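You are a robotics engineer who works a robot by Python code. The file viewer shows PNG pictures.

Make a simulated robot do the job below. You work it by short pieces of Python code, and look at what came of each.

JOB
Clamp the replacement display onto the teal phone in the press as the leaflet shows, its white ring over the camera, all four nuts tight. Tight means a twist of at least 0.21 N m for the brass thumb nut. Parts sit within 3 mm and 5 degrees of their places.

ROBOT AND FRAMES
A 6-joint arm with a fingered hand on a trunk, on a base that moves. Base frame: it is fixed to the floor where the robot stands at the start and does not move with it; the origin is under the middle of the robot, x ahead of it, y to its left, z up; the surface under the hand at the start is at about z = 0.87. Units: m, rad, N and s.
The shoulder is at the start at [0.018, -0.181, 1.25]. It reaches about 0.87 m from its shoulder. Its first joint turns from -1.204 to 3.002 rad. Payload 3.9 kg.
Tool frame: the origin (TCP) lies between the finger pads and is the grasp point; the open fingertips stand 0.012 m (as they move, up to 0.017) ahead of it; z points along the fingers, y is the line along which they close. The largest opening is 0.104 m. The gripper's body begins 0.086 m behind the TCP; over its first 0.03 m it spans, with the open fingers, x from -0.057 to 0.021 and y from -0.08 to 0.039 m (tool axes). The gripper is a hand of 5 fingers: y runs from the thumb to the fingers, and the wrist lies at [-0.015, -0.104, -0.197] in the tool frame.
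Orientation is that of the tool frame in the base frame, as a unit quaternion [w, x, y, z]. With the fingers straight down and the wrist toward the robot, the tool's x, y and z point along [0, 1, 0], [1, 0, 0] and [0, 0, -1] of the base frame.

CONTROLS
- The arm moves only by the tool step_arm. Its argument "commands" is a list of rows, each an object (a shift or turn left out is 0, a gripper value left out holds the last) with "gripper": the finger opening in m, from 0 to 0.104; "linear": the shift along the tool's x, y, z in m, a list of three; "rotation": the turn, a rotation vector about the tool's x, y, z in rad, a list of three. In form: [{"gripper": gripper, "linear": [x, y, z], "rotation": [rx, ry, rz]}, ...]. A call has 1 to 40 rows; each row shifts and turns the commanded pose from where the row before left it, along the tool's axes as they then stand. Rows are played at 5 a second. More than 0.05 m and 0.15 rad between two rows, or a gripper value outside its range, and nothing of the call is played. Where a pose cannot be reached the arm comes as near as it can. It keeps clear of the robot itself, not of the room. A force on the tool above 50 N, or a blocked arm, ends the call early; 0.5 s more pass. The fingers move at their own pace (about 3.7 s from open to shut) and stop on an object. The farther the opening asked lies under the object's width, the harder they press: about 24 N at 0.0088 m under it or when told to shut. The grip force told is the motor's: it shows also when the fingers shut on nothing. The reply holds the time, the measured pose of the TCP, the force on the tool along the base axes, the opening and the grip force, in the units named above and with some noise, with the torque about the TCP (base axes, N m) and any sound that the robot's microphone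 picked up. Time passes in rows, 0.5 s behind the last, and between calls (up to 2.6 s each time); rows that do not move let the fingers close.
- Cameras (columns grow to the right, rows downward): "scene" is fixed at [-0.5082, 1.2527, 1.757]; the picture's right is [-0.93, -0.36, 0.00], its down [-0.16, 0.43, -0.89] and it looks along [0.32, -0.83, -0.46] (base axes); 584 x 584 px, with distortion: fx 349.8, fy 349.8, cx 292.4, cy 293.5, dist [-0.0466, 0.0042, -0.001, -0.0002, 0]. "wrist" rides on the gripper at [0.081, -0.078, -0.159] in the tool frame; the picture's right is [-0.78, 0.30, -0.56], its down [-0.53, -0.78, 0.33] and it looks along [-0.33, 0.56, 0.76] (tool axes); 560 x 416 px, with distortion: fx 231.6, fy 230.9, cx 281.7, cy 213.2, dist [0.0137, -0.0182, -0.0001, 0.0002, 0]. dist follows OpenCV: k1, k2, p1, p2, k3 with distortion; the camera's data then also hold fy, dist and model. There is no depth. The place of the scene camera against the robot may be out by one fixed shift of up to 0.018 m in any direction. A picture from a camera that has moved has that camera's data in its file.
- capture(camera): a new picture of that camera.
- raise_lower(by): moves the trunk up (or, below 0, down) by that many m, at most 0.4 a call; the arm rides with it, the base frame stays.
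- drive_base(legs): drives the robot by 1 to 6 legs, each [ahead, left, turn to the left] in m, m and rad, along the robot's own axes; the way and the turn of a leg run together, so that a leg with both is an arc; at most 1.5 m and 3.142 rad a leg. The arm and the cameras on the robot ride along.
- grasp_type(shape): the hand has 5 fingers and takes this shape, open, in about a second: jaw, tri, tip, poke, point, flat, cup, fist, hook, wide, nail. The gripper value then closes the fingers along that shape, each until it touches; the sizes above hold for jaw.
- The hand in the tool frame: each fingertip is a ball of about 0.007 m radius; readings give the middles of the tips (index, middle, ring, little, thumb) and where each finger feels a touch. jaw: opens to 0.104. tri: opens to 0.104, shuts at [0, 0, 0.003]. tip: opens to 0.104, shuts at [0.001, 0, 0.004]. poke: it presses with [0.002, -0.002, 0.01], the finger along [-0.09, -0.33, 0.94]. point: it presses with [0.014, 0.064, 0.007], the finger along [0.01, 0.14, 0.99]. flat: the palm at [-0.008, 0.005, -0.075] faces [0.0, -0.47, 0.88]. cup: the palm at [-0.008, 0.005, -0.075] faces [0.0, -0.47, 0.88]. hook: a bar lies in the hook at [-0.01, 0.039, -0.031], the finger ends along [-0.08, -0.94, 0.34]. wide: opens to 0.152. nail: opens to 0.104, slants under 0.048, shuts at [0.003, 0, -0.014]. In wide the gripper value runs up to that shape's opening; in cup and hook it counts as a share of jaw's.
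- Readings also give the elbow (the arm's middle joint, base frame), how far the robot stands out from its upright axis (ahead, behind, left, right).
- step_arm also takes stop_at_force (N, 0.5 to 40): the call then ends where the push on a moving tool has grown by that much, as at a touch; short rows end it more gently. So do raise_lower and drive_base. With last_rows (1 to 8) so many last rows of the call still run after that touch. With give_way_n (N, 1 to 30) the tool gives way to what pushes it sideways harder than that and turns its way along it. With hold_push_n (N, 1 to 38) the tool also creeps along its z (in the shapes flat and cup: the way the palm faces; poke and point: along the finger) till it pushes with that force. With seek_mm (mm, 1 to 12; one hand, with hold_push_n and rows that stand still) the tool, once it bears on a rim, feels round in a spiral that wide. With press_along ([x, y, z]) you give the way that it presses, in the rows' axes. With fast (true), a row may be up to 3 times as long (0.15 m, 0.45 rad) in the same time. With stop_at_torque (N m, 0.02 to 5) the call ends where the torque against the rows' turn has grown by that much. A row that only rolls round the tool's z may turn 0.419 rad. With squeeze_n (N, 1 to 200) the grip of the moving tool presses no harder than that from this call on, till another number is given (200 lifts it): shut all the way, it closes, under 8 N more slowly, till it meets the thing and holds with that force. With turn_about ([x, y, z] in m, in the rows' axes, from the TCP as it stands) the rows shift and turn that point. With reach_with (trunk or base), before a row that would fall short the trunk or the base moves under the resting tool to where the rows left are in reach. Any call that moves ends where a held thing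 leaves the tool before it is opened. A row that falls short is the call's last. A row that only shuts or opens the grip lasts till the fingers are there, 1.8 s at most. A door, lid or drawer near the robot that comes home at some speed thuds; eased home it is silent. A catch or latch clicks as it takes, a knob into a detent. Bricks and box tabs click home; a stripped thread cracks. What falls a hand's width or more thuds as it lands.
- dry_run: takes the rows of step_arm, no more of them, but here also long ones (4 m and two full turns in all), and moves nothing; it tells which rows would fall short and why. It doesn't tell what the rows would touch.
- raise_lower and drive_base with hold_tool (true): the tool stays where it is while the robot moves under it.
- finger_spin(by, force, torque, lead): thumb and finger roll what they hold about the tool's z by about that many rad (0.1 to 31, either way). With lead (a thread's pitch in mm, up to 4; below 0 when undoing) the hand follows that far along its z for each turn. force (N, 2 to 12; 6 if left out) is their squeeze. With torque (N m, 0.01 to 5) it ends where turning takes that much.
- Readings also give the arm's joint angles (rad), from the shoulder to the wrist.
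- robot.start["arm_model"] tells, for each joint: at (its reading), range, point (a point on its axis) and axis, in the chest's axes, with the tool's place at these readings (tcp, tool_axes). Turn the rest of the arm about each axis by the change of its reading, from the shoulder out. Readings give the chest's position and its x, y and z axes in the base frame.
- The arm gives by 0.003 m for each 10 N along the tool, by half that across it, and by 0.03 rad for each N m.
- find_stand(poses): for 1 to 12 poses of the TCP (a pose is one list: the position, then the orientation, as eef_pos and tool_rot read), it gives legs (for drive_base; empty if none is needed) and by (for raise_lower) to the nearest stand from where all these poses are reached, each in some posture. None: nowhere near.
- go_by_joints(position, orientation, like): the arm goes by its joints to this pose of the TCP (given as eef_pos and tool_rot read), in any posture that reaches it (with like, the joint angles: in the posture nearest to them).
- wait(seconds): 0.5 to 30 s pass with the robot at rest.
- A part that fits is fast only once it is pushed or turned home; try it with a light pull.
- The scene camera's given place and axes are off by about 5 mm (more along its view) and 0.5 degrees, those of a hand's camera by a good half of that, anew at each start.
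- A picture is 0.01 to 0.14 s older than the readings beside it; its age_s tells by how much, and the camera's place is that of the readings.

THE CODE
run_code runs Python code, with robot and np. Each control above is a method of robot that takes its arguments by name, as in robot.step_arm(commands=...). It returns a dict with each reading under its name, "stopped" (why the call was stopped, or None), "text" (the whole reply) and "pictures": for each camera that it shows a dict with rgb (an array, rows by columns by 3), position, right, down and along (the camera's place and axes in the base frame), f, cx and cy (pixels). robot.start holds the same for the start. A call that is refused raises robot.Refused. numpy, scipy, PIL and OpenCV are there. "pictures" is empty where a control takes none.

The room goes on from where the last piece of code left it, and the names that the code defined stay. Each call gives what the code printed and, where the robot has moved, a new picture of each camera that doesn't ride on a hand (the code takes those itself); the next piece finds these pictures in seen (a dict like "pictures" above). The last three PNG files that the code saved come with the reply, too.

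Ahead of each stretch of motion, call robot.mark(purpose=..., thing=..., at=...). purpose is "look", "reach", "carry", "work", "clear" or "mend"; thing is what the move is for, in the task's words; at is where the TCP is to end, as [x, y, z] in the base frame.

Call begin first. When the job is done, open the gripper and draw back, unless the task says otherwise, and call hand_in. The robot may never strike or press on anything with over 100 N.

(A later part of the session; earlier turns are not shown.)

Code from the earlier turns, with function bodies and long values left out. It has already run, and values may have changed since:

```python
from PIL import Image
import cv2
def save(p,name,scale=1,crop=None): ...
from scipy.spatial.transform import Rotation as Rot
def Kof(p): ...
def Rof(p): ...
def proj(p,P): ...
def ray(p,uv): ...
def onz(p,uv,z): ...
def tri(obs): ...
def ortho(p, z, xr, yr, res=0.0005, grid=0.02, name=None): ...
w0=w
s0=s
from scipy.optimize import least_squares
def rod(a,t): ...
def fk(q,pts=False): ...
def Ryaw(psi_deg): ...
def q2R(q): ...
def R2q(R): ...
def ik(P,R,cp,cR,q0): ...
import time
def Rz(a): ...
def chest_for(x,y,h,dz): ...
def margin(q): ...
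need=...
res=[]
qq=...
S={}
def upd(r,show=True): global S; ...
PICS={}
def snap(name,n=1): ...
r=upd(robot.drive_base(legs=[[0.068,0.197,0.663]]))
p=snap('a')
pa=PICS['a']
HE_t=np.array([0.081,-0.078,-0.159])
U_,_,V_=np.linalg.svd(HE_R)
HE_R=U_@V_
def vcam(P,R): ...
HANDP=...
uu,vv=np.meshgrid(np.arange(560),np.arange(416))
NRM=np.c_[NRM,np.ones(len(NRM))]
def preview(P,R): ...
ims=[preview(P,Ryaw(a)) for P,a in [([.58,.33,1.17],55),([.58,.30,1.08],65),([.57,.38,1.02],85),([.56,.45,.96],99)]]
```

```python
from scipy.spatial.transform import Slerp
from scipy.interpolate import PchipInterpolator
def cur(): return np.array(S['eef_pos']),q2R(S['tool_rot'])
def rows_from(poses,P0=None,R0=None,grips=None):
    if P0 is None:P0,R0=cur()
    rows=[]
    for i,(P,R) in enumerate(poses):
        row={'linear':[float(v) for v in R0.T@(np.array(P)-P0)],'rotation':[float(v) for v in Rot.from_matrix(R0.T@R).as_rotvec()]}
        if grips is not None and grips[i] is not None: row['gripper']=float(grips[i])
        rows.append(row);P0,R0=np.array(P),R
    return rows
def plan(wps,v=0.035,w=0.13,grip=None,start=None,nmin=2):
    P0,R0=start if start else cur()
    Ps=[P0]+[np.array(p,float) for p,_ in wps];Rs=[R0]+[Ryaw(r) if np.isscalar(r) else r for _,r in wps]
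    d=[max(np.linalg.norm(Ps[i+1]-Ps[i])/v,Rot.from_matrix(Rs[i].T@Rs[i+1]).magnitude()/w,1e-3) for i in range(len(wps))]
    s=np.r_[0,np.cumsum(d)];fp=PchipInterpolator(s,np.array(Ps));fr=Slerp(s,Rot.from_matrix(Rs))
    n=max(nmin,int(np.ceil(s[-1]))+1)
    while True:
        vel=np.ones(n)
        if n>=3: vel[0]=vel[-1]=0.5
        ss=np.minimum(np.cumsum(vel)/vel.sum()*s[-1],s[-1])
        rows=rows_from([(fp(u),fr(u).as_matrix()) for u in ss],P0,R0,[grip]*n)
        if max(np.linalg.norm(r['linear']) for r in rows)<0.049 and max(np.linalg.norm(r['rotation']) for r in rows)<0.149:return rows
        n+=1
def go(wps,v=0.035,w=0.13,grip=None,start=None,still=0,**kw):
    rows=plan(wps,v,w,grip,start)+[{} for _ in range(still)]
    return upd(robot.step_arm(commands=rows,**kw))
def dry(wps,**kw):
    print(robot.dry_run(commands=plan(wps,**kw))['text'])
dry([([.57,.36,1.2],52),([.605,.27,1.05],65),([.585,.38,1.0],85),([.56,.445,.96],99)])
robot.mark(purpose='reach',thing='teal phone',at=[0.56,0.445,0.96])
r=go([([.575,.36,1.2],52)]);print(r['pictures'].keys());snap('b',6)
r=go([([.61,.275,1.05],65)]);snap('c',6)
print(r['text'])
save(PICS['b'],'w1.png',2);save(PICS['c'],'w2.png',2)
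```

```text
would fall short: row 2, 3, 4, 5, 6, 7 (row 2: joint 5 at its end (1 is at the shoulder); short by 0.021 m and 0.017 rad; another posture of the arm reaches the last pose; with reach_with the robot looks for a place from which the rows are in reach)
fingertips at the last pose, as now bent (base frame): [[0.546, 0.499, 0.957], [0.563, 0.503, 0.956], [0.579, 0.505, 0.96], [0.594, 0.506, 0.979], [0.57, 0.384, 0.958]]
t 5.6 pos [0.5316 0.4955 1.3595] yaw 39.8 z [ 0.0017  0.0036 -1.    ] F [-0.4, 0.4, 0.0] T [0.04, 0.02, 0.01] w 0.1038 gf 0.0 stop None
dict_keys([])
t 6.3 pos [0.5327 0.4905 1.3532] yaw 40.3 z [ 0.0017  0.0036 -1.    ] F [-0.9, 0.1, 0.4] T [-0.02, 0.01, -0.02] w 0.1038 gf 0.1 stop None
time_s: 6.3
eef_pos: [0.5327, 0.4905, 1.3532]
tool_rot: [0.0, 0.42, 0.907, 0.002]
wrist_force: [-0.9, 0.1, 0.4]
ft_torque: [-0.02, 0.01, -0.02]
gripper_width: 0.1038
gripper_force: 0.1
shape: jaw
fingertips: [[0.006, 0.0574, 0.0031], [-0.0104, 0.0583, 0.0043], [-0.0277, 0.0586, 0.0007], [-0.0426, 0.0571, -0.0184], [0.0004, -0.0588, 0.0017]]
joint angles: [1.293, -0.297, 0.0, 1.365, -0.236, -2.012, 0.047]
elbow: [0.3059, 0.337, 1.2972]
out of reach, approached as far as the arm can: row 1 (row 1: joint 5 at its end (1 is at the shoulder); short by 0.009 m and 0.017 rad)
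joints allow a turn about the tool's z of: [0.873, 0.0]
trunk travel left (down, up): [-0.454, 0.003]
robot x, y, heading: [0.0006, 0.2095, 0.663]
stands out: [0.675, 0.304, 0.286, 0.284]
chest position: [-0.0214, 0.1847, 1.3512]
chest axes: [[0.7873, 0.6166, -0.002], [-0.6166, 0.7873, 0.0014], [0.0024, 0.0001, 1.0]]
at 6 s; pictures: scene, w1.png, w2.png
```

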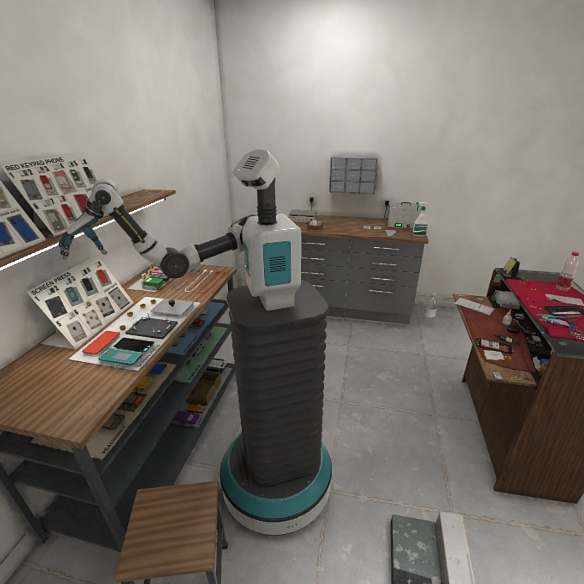

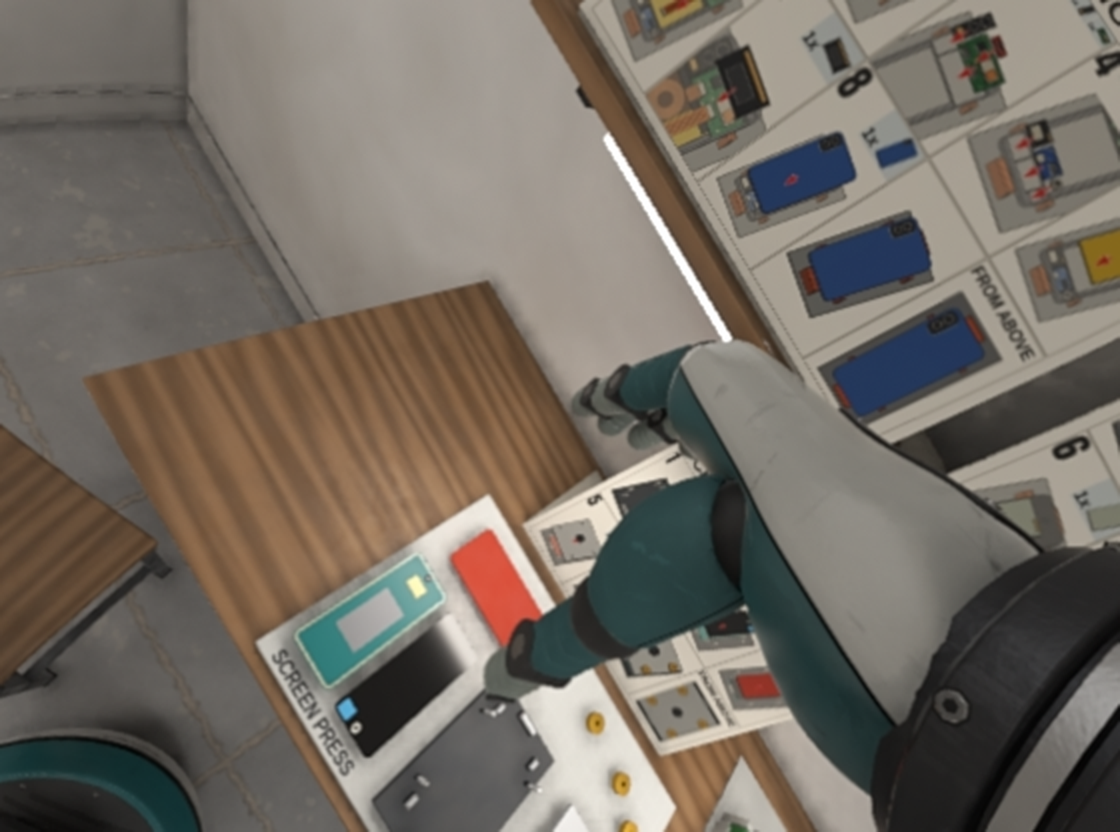

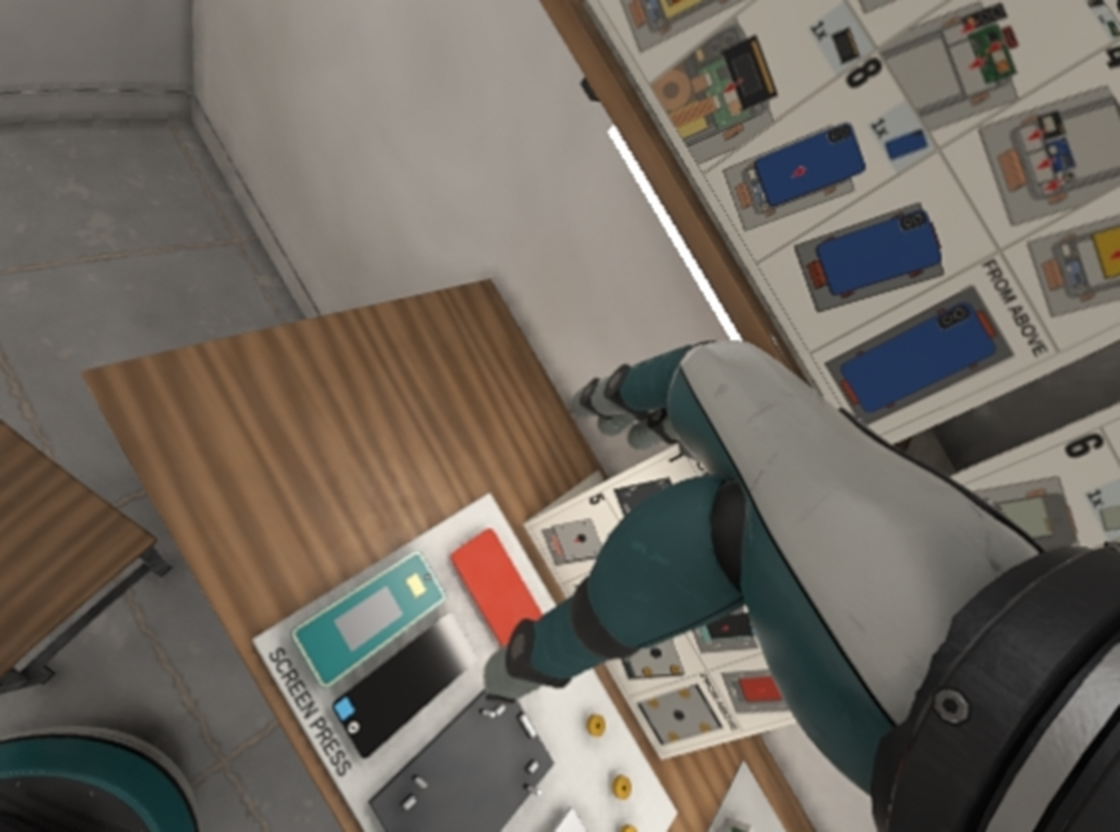

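```python
def chest(): return np.array(S['chest position']),np.array(S['chest axes']).T
def check(rows,show=True):
    P,R=cur();q=np.array(S['joint angles']);cp,cR=chest();out=[]
    for r in rows:
        P=P+R@np.array(r.get('linear',[0,0,0]));R=R@Rot.from_rotvec(r.get('rotation',[0,0,0])).as_matrix()
        q,e=ik(P,R,cp,cR,q);out.append(margin(q) if e<1e-3 else -e*10)
    if show:print(np.round(out,2),np.round(q,2))
    return out
def go(wps,v=0.035,w=0.13,grip=None,start=None,still=0,**kw):
    rows=plan(wps,v,w,grip,start)
    d=robot.dry_run(commands=rows)['text']
    if 'would fall short: row' in d: raise RuntimeError(d)
    r=upd(robot.step_arm(commands=rows+[{} for _ in range(still)],**kw))
    if 'out of reach' in r['text']: print(r['text']);raise RuntimeError('short')
    return r
for wp in ([([.56,.47,1.25],42),([.585,.38,1.13],48),([.615,.28,1.03],58),([.585,.38,0.99],82),([.56,.445,.96],99)],):
    check(plan(wp));dry(wp)
ims=[preview(P,Ryaw(a)) for P,a in wp[:4]]
save(np.vstack([np.hstack(ims[:2]),np.hstack(ims[2:])]),'pv.png')
```

```text
[0.02 0.06 0.09 0.12 0.14 0.16 0.17 0.19 0.23 0.29 0.37 0.45 0.49 0.47 0.45 0.44 0.44 0.44 0.44] [ 0.7   0.04  0.    1.19  0.59 -1.56 -0.99]
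every row is in reach
fingertips at the last pose, as now bent (base frame): [[0.548, 0.502, 0.956], [0.564, 0.506, 0.955], [0.581, 0.508, 0.959], [0.596, 0.509, 0.978], [0.572, 0.387, 0.957]]
at 6 s; pictures: scene, pv.png
```

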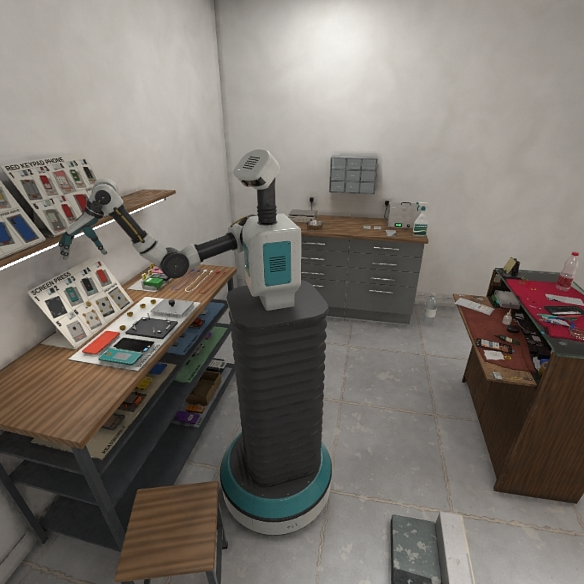

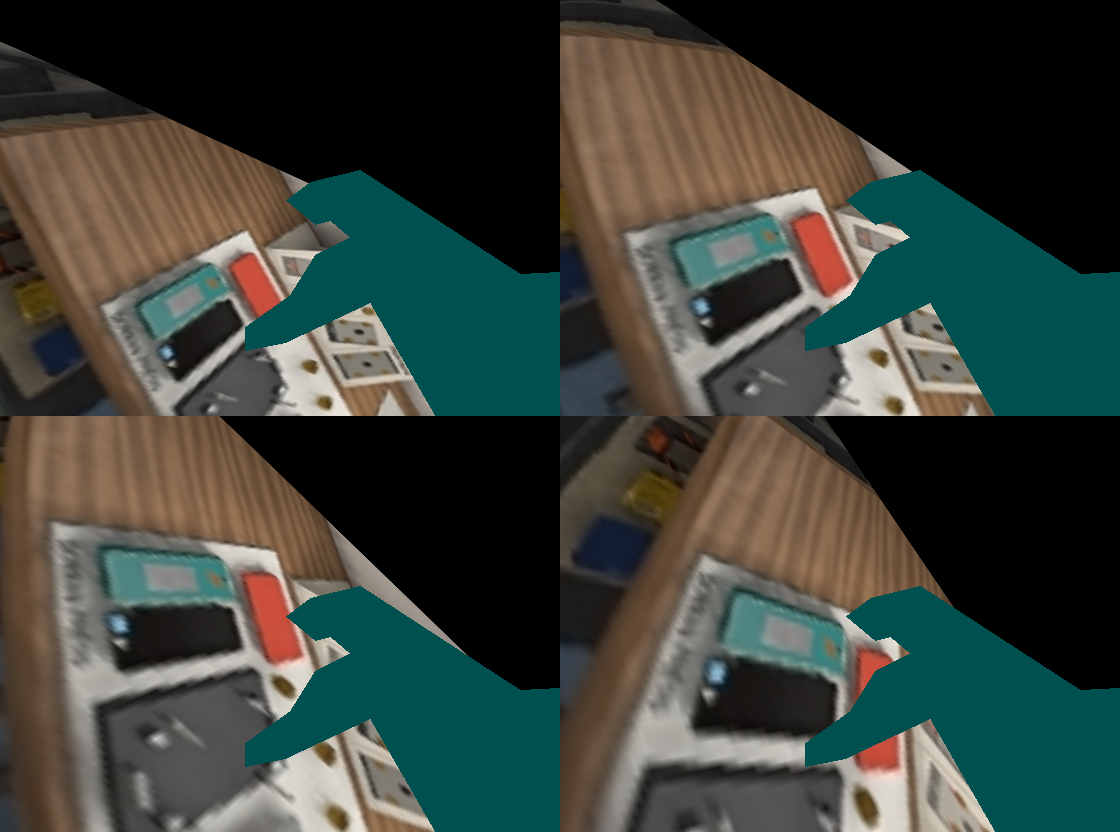

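```python
robot.mark(purpose='reach',thing='teal phone',at=[0.56,0.445,0.96])
r=go([([.56,.47,1.25],42),([.595,.375,1.13],48)]);snap('b',6)
r=go([([.625,.275,1.03],60)]);snap('c',6)
print(r['text'])
save(PICS['b'],'w1.png',2);save(PICS['c'],'w2.png',3,(0,80,400,416))
```

```text
t 8.7 pos [0.5976 0.3775 1.1295] yaw 48.2 z [ 0.0023 -0.0052 -1.    ] F [0.6, 0.0, 0.2] T [-0.04, 0.01, -0.01] w 0.1038 gf 0.1 stop None
t 10.2 pos [0.6256 0.2747 1.0302] yaw 60.1 z [ 0.0005  0.0019 -1.    ] F [-0.5, 0.4, -0.4] T [-0.02, 0.03, -0.03] w 0.1038 gf 0.0 stop None
time_s: 10.2
eef_pos: [0.6256, 0.2747, 1.0302]
tool_rot: [0.0, 0.258, 0.966, 0.001]
wrist_force: [-0.5, 0.4, -0.4]
ft_torque: [-0.02, 0.03, -0.03]
gripper_width: 0.1038
gripper_force: 0.0
shape: jaw
fingertips: [[0.006, 0.0574, 0.0031], [-0.0104, 0.0583, 0.0043], [-0.0277, 0.0586, 0.0007], [-0.0426, 0.0571, -0.0184], [0.0004, -0.0588, 0.0017]]
joint angles: [0.443, 0.45, 0.0, 1.721, 0.67, -1.525, -0.257]
elbow: [0.3283, 0.0524, 1.0951]
joints allow a turn about the tool's z of: [2.269, -1.222]
trunk travel left (down, up): [-0.454, 0.003]
robot x, y, heading: [0.0006, 0.2096, 0.663]
stands out: [0.615, 0.304, 0.286, 0.425]
chest position: [-0.0206, 0.1825, 1.3505]
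chest axes: [[0.7872, 0.6167, -0.001], [-0.6166, 0.7872, 0.0034], [0.0029, -0.0021, 1.0]]
at 10 s; pictures: scene, w1.png, w2.png
```

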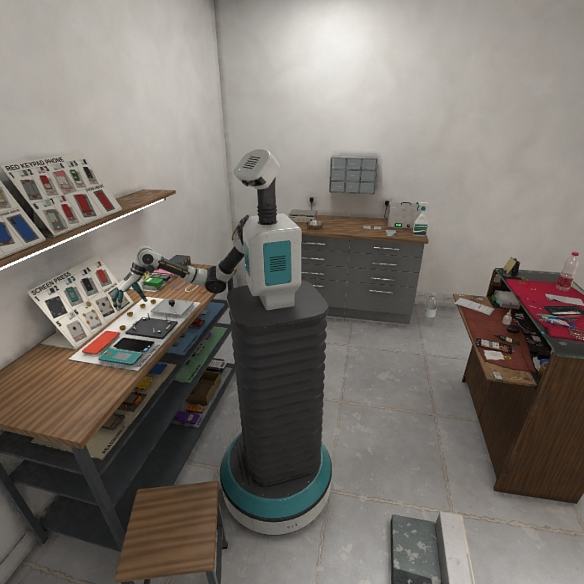

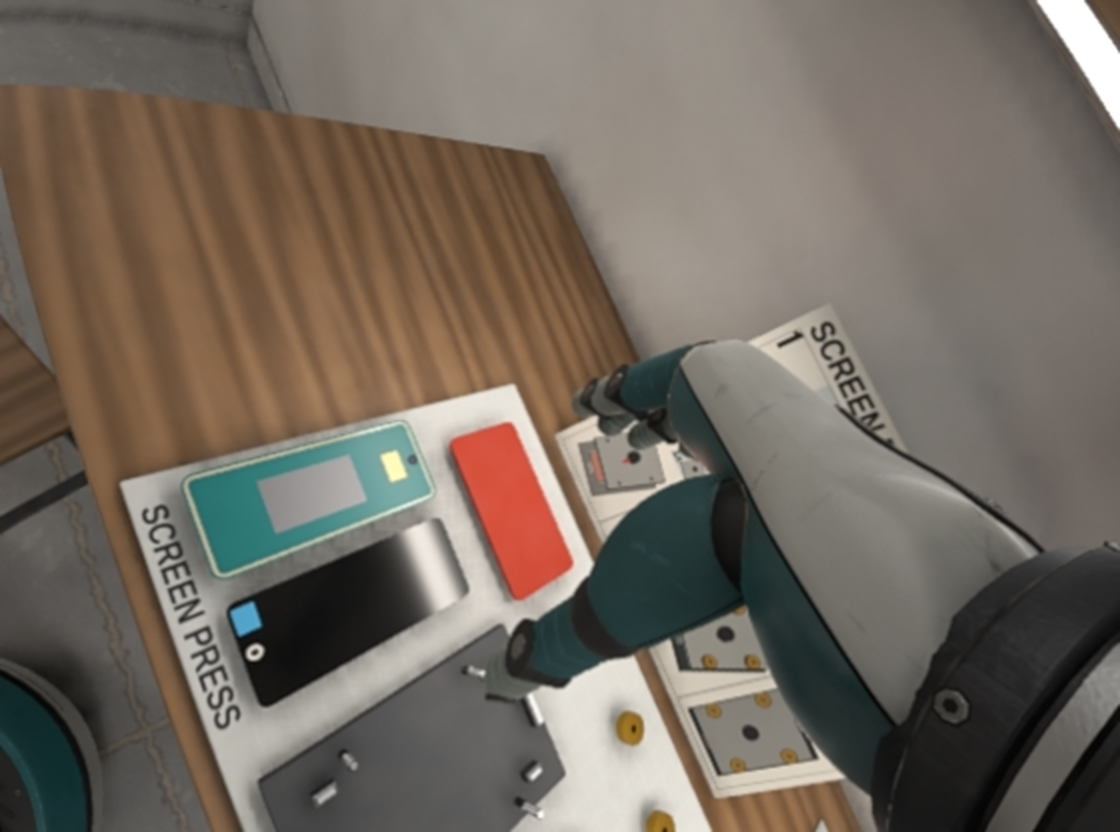

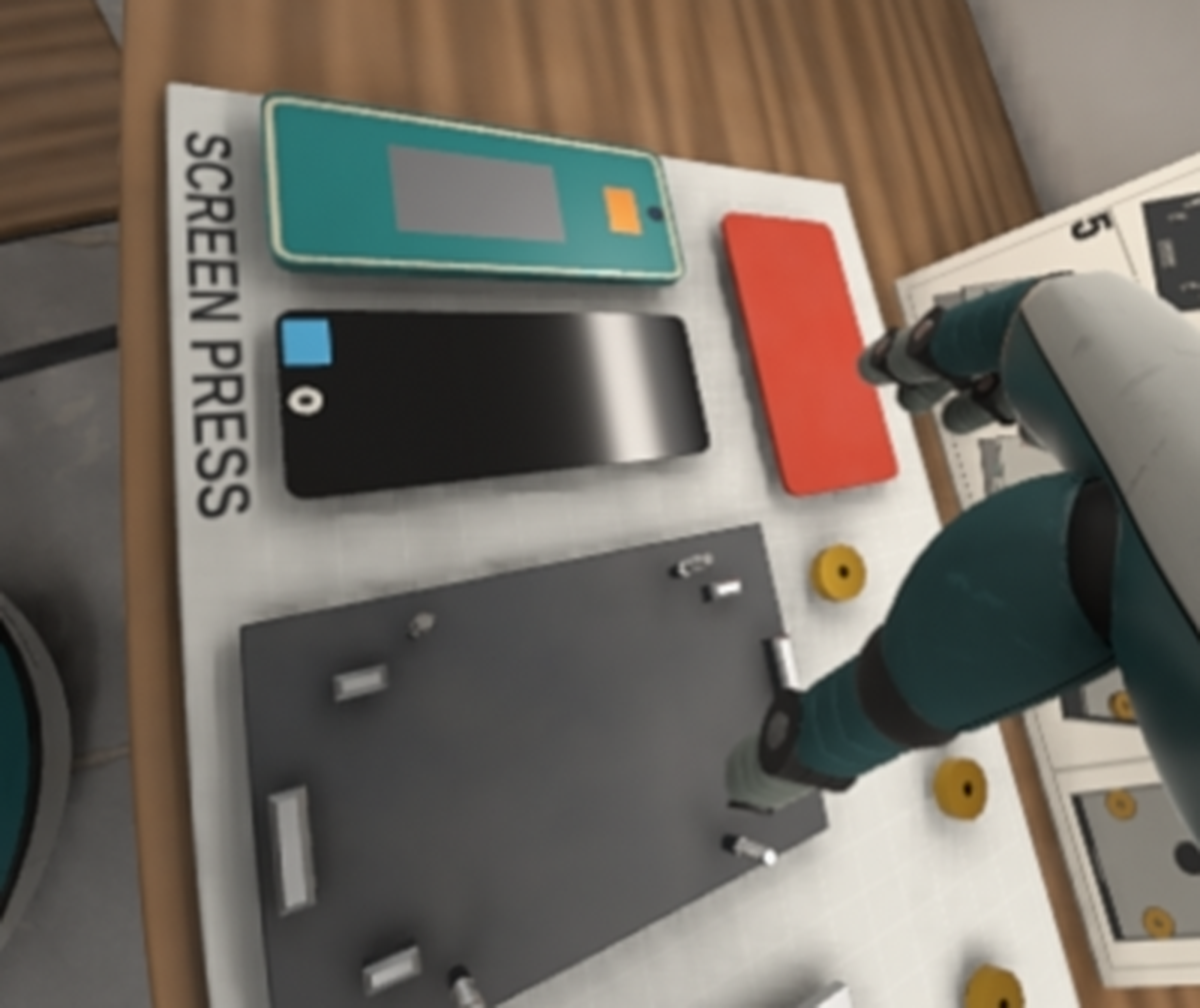

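```python
r=go([([.59,.375,0.99],82)]);snap('d',6)
r=upd(robot.grasp_type(shape='tri'));print(r['fingertips'])
r=go([([.56,.445,0.95],98.5)],grip=0.086);snap('e',6)
print(r['text'])
save(PICS['d'],'w1.png',3,(0,80,400,416));save(PICS['e'],'w2.png',3,(0,80,400,416))
```

```text
t 11.7 pos [0.5905 0.3738 0.9883] yaw 81.9 z [ 0.002  -0.0001 -1.    ] F [0.2, -0.4, 0.3] T [-0.02, 0.03, 0.0] w 0.1038 gf 0.0 stop None
t 12.6 pos [0.5905 0.3735 0.9885] yaw 81.7 z [ 0.002  -0.0001 -1.    ] F [-0.9, -0.3, -0.9] T [0.02, -0.02, 0.0] w 0.1023 gf 0.1 stop None
[[0.0088, 0.0577, 0.0034], [-0.0079, 0.0593, 0.0032], [-0.0242, -0.0065, -0.0519], [-0.0358, -0.0099, -0.0568], [0.0004, -0.0588, 0.0017]]
t 13.9 pos [0.5586 0.4459 0.9508] yaw 98.7 z [ 0.002   0.0002 -1.    ] F [-0.5, 0.9, -0.3] T [0.04, 0.02, 0.03] w 0.0868 gf 0.1 stop None
time_s: 13.9
eef_pos: [0.5586, 0.4459, 0.9508]
tool_rot: [0.001, -0.076, 0.997, 0.0]
wrist_force: [-0.5, 0.9, -0.3]
ft_torque: [0.04, 0.02, 0.03]
gripper_width: 0.0868
gripper_force: 0.1
shape: tri
fingertips: [[0.0093, 0.0492, 0.0047], [-0.0085, 0.0499, 0.0044], [-0.0254, -0.0065, -0.0553], [-0.0359, -0.008, -0.062], [0.0002, -0.0498, 0.0035]]
joint angles: [0.686, 0.033, 0.0, 1.204, 0.583, -1.546, -0.99]
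elbow: [0.3088, 0.2005, 1.1154]
joints allow a turn about the tool's z of: [1.047, -0.524]
trunk travel left (down, up): [-0.454, 0.003]
robot x, y, heading: [0.0006, 0.2096, 0.663]
stands out: [0.655, 0.304, 0.286, 0.299]
chest position: [-0.0225, 0.1832, 1.3511]
chest axes: [[0.7873, 0.6166, -0.0017], [-0.6166, 0.7873, 0.002], [0.0026, -0.0005, 1.0]]
at 14 s; pictures: scene, w1.png, w2.png
```

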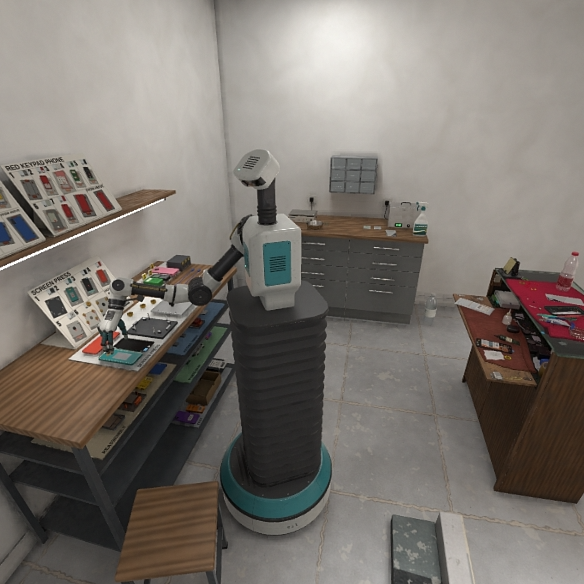

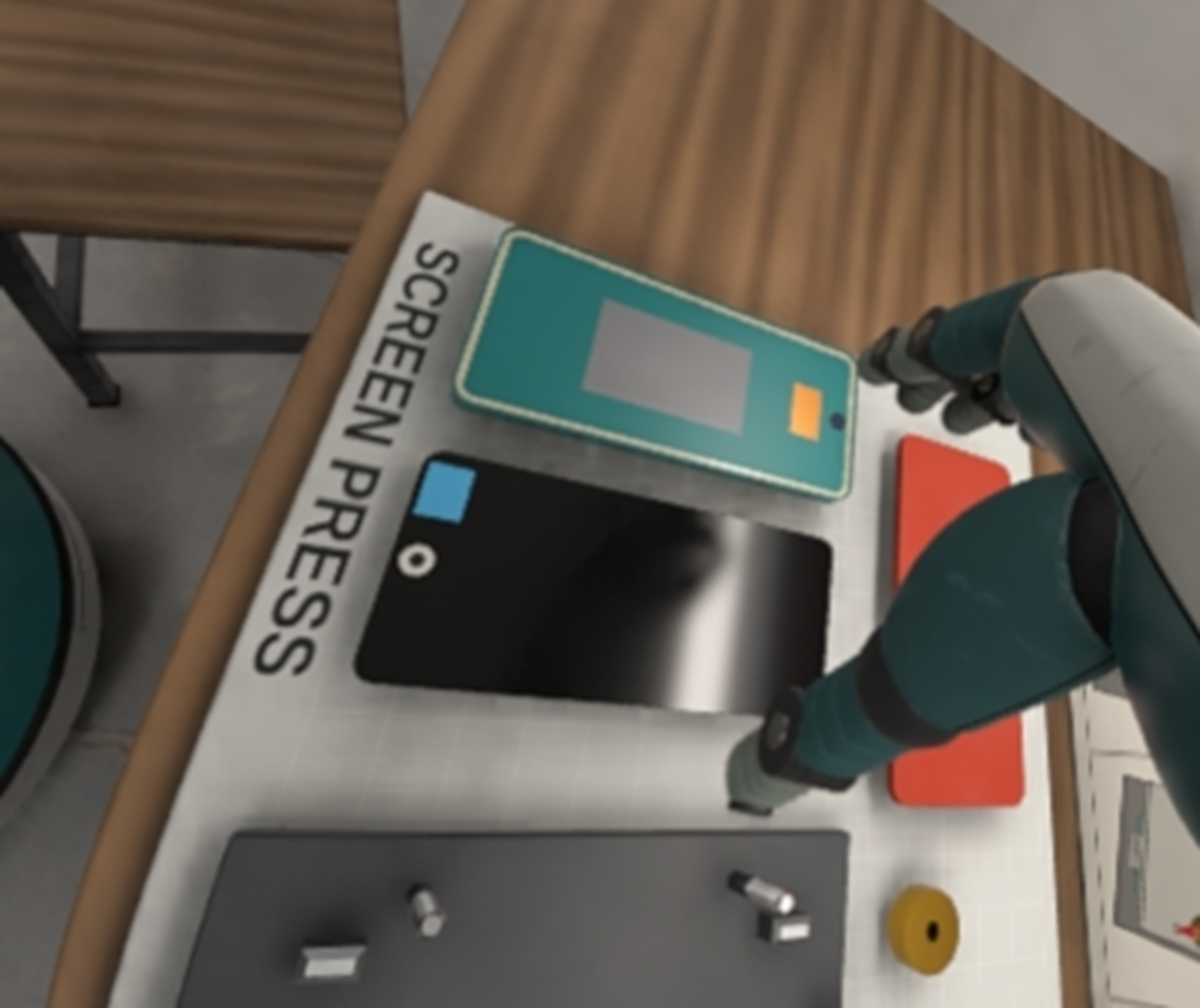

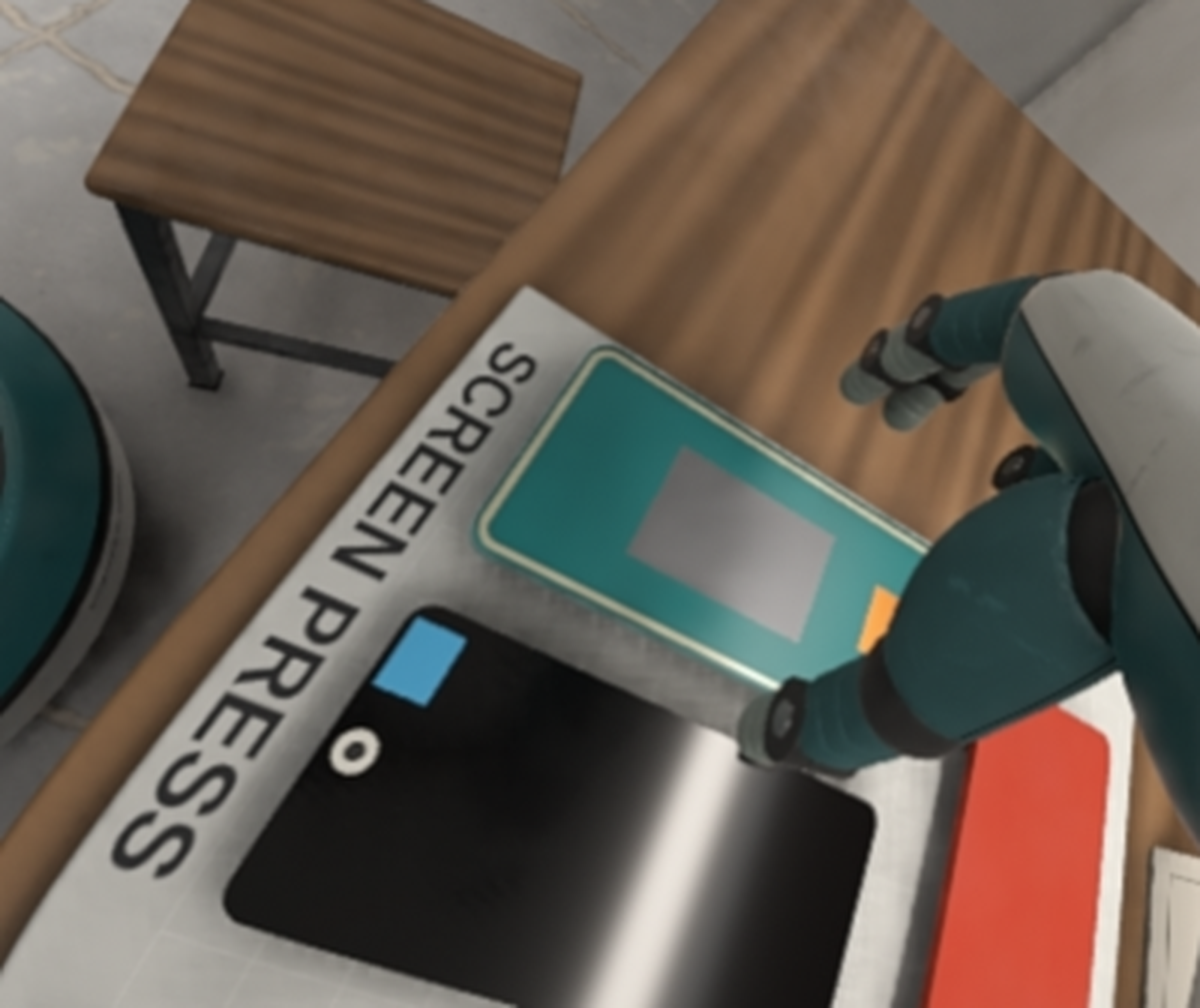

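```python
w0['tcp']=np.array(robot.start['eef_pos']);w0['R']=q2R(robot.start['tool_rot']);PICS['0']=w0
def patch(p,X,h,res=0.0004):
    n=int(round(h/res));g=np.arange(-n,n+1)*res
    A,B=np.meshgrid(g,g,indexing='ij')
    uv=proj(p,np.stack([X[0]+A.ravel(),X[1]+B.ravel(),np.full(A.size,X[2])],1)).reshape(*A.shape,2).astype(np.float32)
    return cv2.remap(p['rgb'].astype(np.float32),uv[...,0],uv[...,1],cv2.INTER_CUBIC,borderMode=cv2.BORDER_REPLICATE)
def visible(uv,m=6):
    return m<uv[0]<560-m and m<uv[1]<416-m and cv2.pointPolygonTest(HANDP,(float(uv[0]),float(uv[1])),True)<-m
def match(pr,p,X,h=0.008,sr=0.012,res=0.0004):
    T=patch(pr,X,h,res);I=patch(p,X,h+sr,res)
    dr=np.linalg.norm(pr['position']-X);dp=np.linalg.norm(p['position']-X)
    sg=0.9*np.sqrt(abs(dr**2-dp**2))/231/res
    if sg>0.3:
        if dp>dr: T=cv2.GaussianBlur(patch(pr,X,h+0.006,res),(0,0),sg)[15:-15,15:-15]
        else: I=cv2.GaussianBlur(I,(0,0),sg)
    C=cv2.matchTemplate(I,np.ascontiguousarray(T),cv2.TM_CCOEFF_NORMED);i,j=np.unravel_index(C.argmax(),C.shape)
    if i in(0,C.shape[0]-1) or j in (0,C.shape[1]-1):return None,0
    di=0.5*(C[i-1,j]-C[i+1,j])/(C[i-1,j]-2*C[i,j]+C[i+1,j]);dj=0.5*(C[i,j-1]-C[i,j+1])/(C[i,j-1]-2*C[i,j]+C[i,j+1])
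    c=(C.shape[0]-1)/2
    return proj(p,X+np.array([(i+di-c)*res,(j+dj-c)*res,0]))[0],C[i,j]
HE=np.zeros(6)
def cal(p,he=None):
    he=HE if he is None else he
    if isinstance(p,str):p=PICS[p]
    c=dict(p);M=Rof(p);c['position']=p['position']+M.T@he[:3]
    c['right'],c['down'],c['along']=Rot.from_rotvec(he[3:6]).as_matrix()@M
    return c
cc=lambda u,v:((u+.5)/3-.5,(v+.5)/3-.5+80)
FE={'mat1':('c',cc(168,83),.872),'mat2':('c',cc(843,183),.872),'tS':('c',cc(208,145),.872),'tR':('c',cc(211,205),.872),'tE':('c',cc(213,262),.872),'tN':('c',cc(215,300),.872),'tP':('c',cc(220,360),.872),'tE2':('c',cc(222,430),.872),'tS2':('c',cc(224,500),.872),
'g1':('c',cc(388,146),.89),'g2':('c',cc(552,165),.89),'g3':('c',cc(566,241),.89),'g4':('c',cc(399,230),.89),'or':('c',cc(622,210),.89),'cam':('c',cc(656,213),.89),
'blue':('c',cc(328,362),.885),'ring':('c',cc(305,401),.885),'pc1':('c',cc(241,627),.88),'pc2':('c',cc(759,524),.88),'pc3':('c',cc(828,827),.88),
'n1':('c',cc(843,572),.885),'n2':('c',cc(968,789),.885),'n3':('0',(153,192),.885),'n4':('0',(171,212),.885),'mat3':('0',(206,195.5),.872),
'pad1':('c',cc(826,224),.885),'pad2':('c',cc(894,476),.885),'gd1':('c',cc(360,682),.89),'gd2':('c',cc(726,589),.89),'gd3':('c',cc(392,972),.89)}
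OBS={};XF={}
def find(names,views,sr=0.012,thr=0.9):
    for k in names:
        ref,uv,z=FE[k];pr=cal(ref)
        X=onz(pr,uv,XF[k][2] if k in XF else z);o={ref:np.array(uv,float)}
        h=0.005 if k[0]=='n' or k in('ring','cam') else (0.016 if k=='or' else 0.009)
        for v in views:
            if v==ref:continue
            p=cal(v)
            if not visible(proj(p,X)[0]):continue
            m,sc=match(pr,p,X,h,sr)
            if m is not None and sc>thr:o[v]=m
        if len(o)>1:
            OBS[k]=o;XF[k]=tri([(cal(v),u) for v,u in o.items()])[0]
def ba(show=True):
    global HE
    ks=[k for k in OBS if len(OBS[k])>1];vs=sorted({v for k in ks for v in OBS[k]})
    ix={v:[i for i,k in enumerate(ks) if v in OBS[k]] for v in vs};ob={v:np.array([OBS[ks[i]][v] for i in ix[v]]) for v in vs}
    def f(x):
        X=x[6:].reshape(-1,3)
        return np.concatenate([(proj(cal(v,x[:6]),X[ix[v]])-ob[v]).ravel()/0.25 for v in vs]+[x[:3]/0.004,x[3:6]/0.007])
    o=least_squares(f,np.r_[HE,np.concatenate([XF[k] for k in ks])],loss='soft_l1',x_scale=0.001)
    HE=o.x[:6];C=np.linalg.inv(o.jac.T@o.jac);sd=np.sqrt(np.diag(C))
    print('HE',HE,'sd',sd[:6],'rms px',np.sqrt(np.mean(o.fun[:-6]**2))*0.25)
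    for i,k in enumerate(ks):
        XF[k]=o.x[6+3*i:9+3*i]
        if show:print(k,XF[k],sd[6+3*i:9+3*i],{v:np.round(proj(cal(v),XF[k])[0]-u,1).tolist() for v,u in OBS[k].items()})
VW=['0','a','b','c','d','e']
find(FE,VW,0.02);ba(False);find(FE,VW,0.006);ba()
```

```text
HE [ 0.0061 -0.0003 -0.0017 -0.0069 -0.0021 -0.0059] sd [0.0029 0.0018 0.0038 0.0006 0.0015 0.0009] rms px 0.6151313243085691
HE [ 0.0064 -0.0005 -0.0015 -0.007  -0.0007 -0.0054] sd [0.0028 0.0017 0.0038 0.0006 0.0015 0.0009] rms px 0.4372064143252083
mat1 [0.4474 0.4847 0.8856] [0.0004 0.0005 0.0051] {'c': [-0.3, -0.2], 'a': [-0.3, 0.1], 'b': [0.0, 0.1], 'd': [0.2, 1.3], 'e': [0.1, 0.0]}
mat2 [0.7749 0.5352 0.8874] [0.0011 0.0011 0.0052] {'c': [-0.1, -0.1], 'a': [0.1, -0.2], 'b': [0.1, 0.2]}
tS [0.463  0.4597 0.8858] [0.0004 0.0005 0.0051] {'c': [-0.2, -0.2], 'a': [-0.0, -0.0], 'b': [-0.0, -0.0], 'd': [0.3, 1.2], 'e': [-0.1, -0.0]}
tR [0.4672 0.4332 0.8856] [0.0004 0.0004 0.0051] {'c': [-0.3, -0.1], 'a': [-0.0, -0.2], 'b': [-0.0, 0.0], 'd': [0.3, 1.3], 'e': [-0.0, -0.1]}
tE [0.4708 0.4092 0.885 ] [0.0004 0.0004 0.0051] {'c': [-0.2, -0.1], 'b': [0.0, -0.0], 'd': [0.4, 1.4], 'e': [-0.1, -0.2]}
tN [0.4733 0.3937 0.8851] [0.0004 0.0004 0.0051] {'c': [-0.2, -0.1], 'a': [-0.1, 0.0], 'b': [0.1, 0.0], 'd': [0.4, 1.4], 'e': [-0.1, -0.2]}
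tP [0.4774 0.3704 0.8845] [0.0004 0.0003 0.005 ] {'c': [-0.2, -0.0], 'a': [0.0, 0.1], 'b': [0.1, 0.1], 'd': [0.5, 1.5], 'e': [-0.0, -0.5]}
tE2 [0.481  0.344  0.8845] [0.0004 0.0003 0.0051] {'c': [-0.1, -0.1], 'b': [0.2, 0.1], 'd': [0.6, 1.5], 'e': [-0.1, -0.6]}
tS2 [0.4844 0.319  0.8845] [0.0003 0.0003 0.0051] {'c': [-0.1, -0.1], 'a': [-0.0, 0.1], 'b': [0.2, 0.2], 'd': [0.6, 1.6], 'e': [-0.1, -0.7]}
g1 [0.5214 0.4657 0.9029] [0.0004 0.0006 0.0051] {'c': [-0.2, -0.0], 'b': [0.1, -0.0], 'd': [0.3, 1.0], 'e': [-0.1, -0.3]}
g2 [0.586  0.4763 0.904 ] [0.0005 0.0007 0.0051] {'c': [-0.2, -0.1], 'b': [0.1, 0.0], 'd': [0.3, 0.6], 'e': [-0.1, -0.2]}
g3 [0.5925 0.4373 0.9017] [0.0006 0.0008 0.0052] {'c': [-0.3, -0.1], 'b': [-0.1, -0.1], 'd': [0.3, 0.5]}
g4 [0.5278 0.4264 0.9029] [0.0004 0.0005 0.0051] {'c': [-0.1, -0.2], 'a': [0.1, -0.1], 'b': [0.2, -0.0], 'd': [0.4, 0.9], 'e': [-0.5, -0.3]}
or [0.6218 0.4666 0.8947] [0.0013 0.0021 0.0059] {'c': [-0.1, 0.1], 'd': [0.1, -0.1]}
cam [0.6396 0.4694 0.8951] [0.0015 0.0021 0.0059] {'c': [-0.1, 0.1], 'd': [0.1, -0.0]}
blue [0.5095 0.3681 0.8973] [0.0003 0.0004 0.0051] {'c': [-0.0, -0.1], 'a': [-0.1, 0.1], 'b': [0.2, -0.0], 'd': [0.6, 1.4], 'e': [-0.2, -0.3]}
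ring [0.5041 0.3523 0.897 ] [0.0004 0.0004 0.0051] {'c': [-0.1, -0.1], 'b': [0.3, 0.0], 'd': [0.6, 1.4], 'e': [-0.3, -0.6]}
pc1 [0.4935 0.2762 0.8854] [0.0003 0.0004 0.0052] {'c': [-0.1, -0.1], 'a': [-0.4, 0.4], 'b': [-0.3, -0.1], 'd': [0.5, 1.2]}
pc2 [0.6853 0.3049 0.8882] [0.001  0.0005 0.0052] {'c': [-0.7, 0.0], 'b': [0.5, -0.0], 'd': [0.0, -0.0]}
pc3 [0.703  0.1689 0.8916] [0.0005 0.0006 0.005 ] {'c': [-0.9, 0.0], '0': [0.0, -0.7], 'a': [0.5, -0.0], 'b': [0.0, 0.1]}
n1 [0.7226 0.2779 0.8999] [0.0007 0.0006 0.005 ] {'c': [-1.1, -0.3], '0': [0.1, -0.0], 'd': [0.1, 0.1]}
n2 [0.7811 0.1682 0.9001] [0.0007 0.0007 0.005 ] {'c': [-0.5, -0.3], '0': [0.0, -0.0], 'a': [0.3, -0.1], 'b': [0.3, 0.3]}
n3 [0.7784 0.0787 0.8981] [0.0008 0.0008 0.0052] {'0': [-0.1, 0.2], 'a': [0.2, -0.1]}
n4 [0.7585 0.0226 0.8969] [0.0008 0.0008 0.0051] {'0': [-0.0, 0.1], 'a': [0.1, -0.1]}
mat3 [ 0.8542 -0.0231  0.8811] [0.0011 0.0011 0.0053] {'0': [-0.1, 0.2], 'a': [0.2, -0.1]}
pad1 [0.7446 0.4865 0.9003] [0.0011 0.0009 0.0051] {'c': [-0.6, 0.0], 'a': [0.0, -0.3], 'b': [-0.3, 0.2], 'd': [0.6, 1.0], 'e': [0.1, -0.2]}
pad2 [0.7692 0.3287 0.896 ] [0.0008 0.0006 0.005 ] {'c': [-0.8, -0.1], '0': [0.1, -1.0], 'b': [-0.2, 0.1], 'd': [0.1, 0.1]}
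gd1 [0.527  0.254  0.9042] [0.0004 0.0004 0.0051] {'c': [-0.4, -0.0], 'a': [-0.2, -0.1], 'b': [-0.2, -0.2], 'd': [0.3, 0.7]}
gd2 [0.6546 0.2726 0.9118] [0.0007 0.0006 0.0051] {'c': [-0.2, 0.1], '0': [0.0, -0.8]}
gd3 [0.5398 0.1714 0.9094] [0.0003 0.0005 0.0051] {'c': [-0.2, 0.0], '0': [0.1, -1.5]}
at 14 s; pictures: none, as the robot has not moved
```

```python
pe=PICS['e'];p2=snap('e2',8)
print(pe['position'],p2['position'],pe['along'],p2['along'])
for k in ('ring','tP','g1'):
    print(k,OBS[k]['e'],match(cal('c'),cal('e2'),onz(cal('c'),FE[k][1],XF[k][2]),0.007,0.005))
for k in 'abcde':
    p=PICS[k];print(k,p['R'].T@(p['position']-p['tcp']),Rot.from_matrix(Rof(p)@p['R']@HE_R.T).as_rotvec(),p['age_s'])
def overlay(p,pts=[],lines=[],circ=[],crop=(0,0,560,416),sc=2,name=None,gain=1.0):
    a=np.clip(p['rgb'][crop[1]:crop[3],crop[0]:crop[2]].astype(float)*gain,0,255).astype(np.uint8)
    im=np.ascontiguousarray(cv2.resize(a,None,fx=sc,fy=sc,interpolation=cv2.INTER_CUBIC))
    T=lambda uv:np.round(((uv-np.array(crop[:2])+.5)*sc-.5)*16).astype(np.int32)
    for P in pts: cv2.circle(im,tuple(int(v) for v in T(proj(p,P)[0])),32,(255,0,255),-1,cv2.LINE_AA,4)
    for L in lines: cv2.polylines(im,[T(proj(p,L))],False,(0,255,0),1,cv2.LINE_AA,4)
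    for P,rr in circ:
        d=np.array(P)-p['position'];d/=np.linalg.norm(d);a_=np.cross(d,[0,0,1]);a_/=np.linalg.norm(a_);b_=np.cross(d,a_);t=np.linspace(0,2*np.pi,40)[:,None]
        cv2.polylines(im,[T(proj(p,P+rr*(np.cos(t)*a_+np.sin(t)*b_)))],False,(255,255,0),1,cv2.LINE_AA,4)
    if name:Image.fromarray(im).save(name)
    return im
def tipsw(p): return p['tcp']+p['tips']@p['R'].T
rowsim=[]
for k in ('e2','c'):
    p=cal(k,np.zeros(6));cs=[(t,0.007) for t in tipsw(p)]
    rowsim.append(np.hstack([overlay(p,circ=cs,crop=(270,175,335,235),sc=8,gain=1.6),overlay(p,circ=cs,crop=(230,298,295,358),sc=8,gain=1.6)]))
save(np.vstack(rowsim),'t.png')
```

```text
[0.4914 0.3548 1.1111] [0.4914 0.3548 1.1111] [ 0.2451  0.6015 -0.7604] [ 0.2451  0.6015 -0.7604]
ring [117.3903 330.2929] (array([117.4056, 330.3402]), np.float32(0.9834337))
tP [105.454  288.5276] (array([105.4127, 288.5234]), np.float32(0.97822875))
g1 [226.9012 228.5263] (array([226.8668, 228.4753]), np.float32(0.9929754))
a [ 0.0803 -0.0778 -0.1588] [ 0.0001 -0.0023 -0.0004] 0.033
b [ 0.0797 -0.0795 -0.1602] [-0.0053 -0.0001 -0.001 ] 0.026
c [ 0.08   -0.0781 -0.1591] [-0.0014 -0.0011  0.0013] 0.043
d [ 0.0813 -0.0782 -0.1601] [-0.0028  0.0013 -0.0033] 0.026
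e [ 0.0799 -0.0799 -0.1604] [-0.0056  0.0006  0.0021] 0.043
at 14 s; pictures: t.png
```

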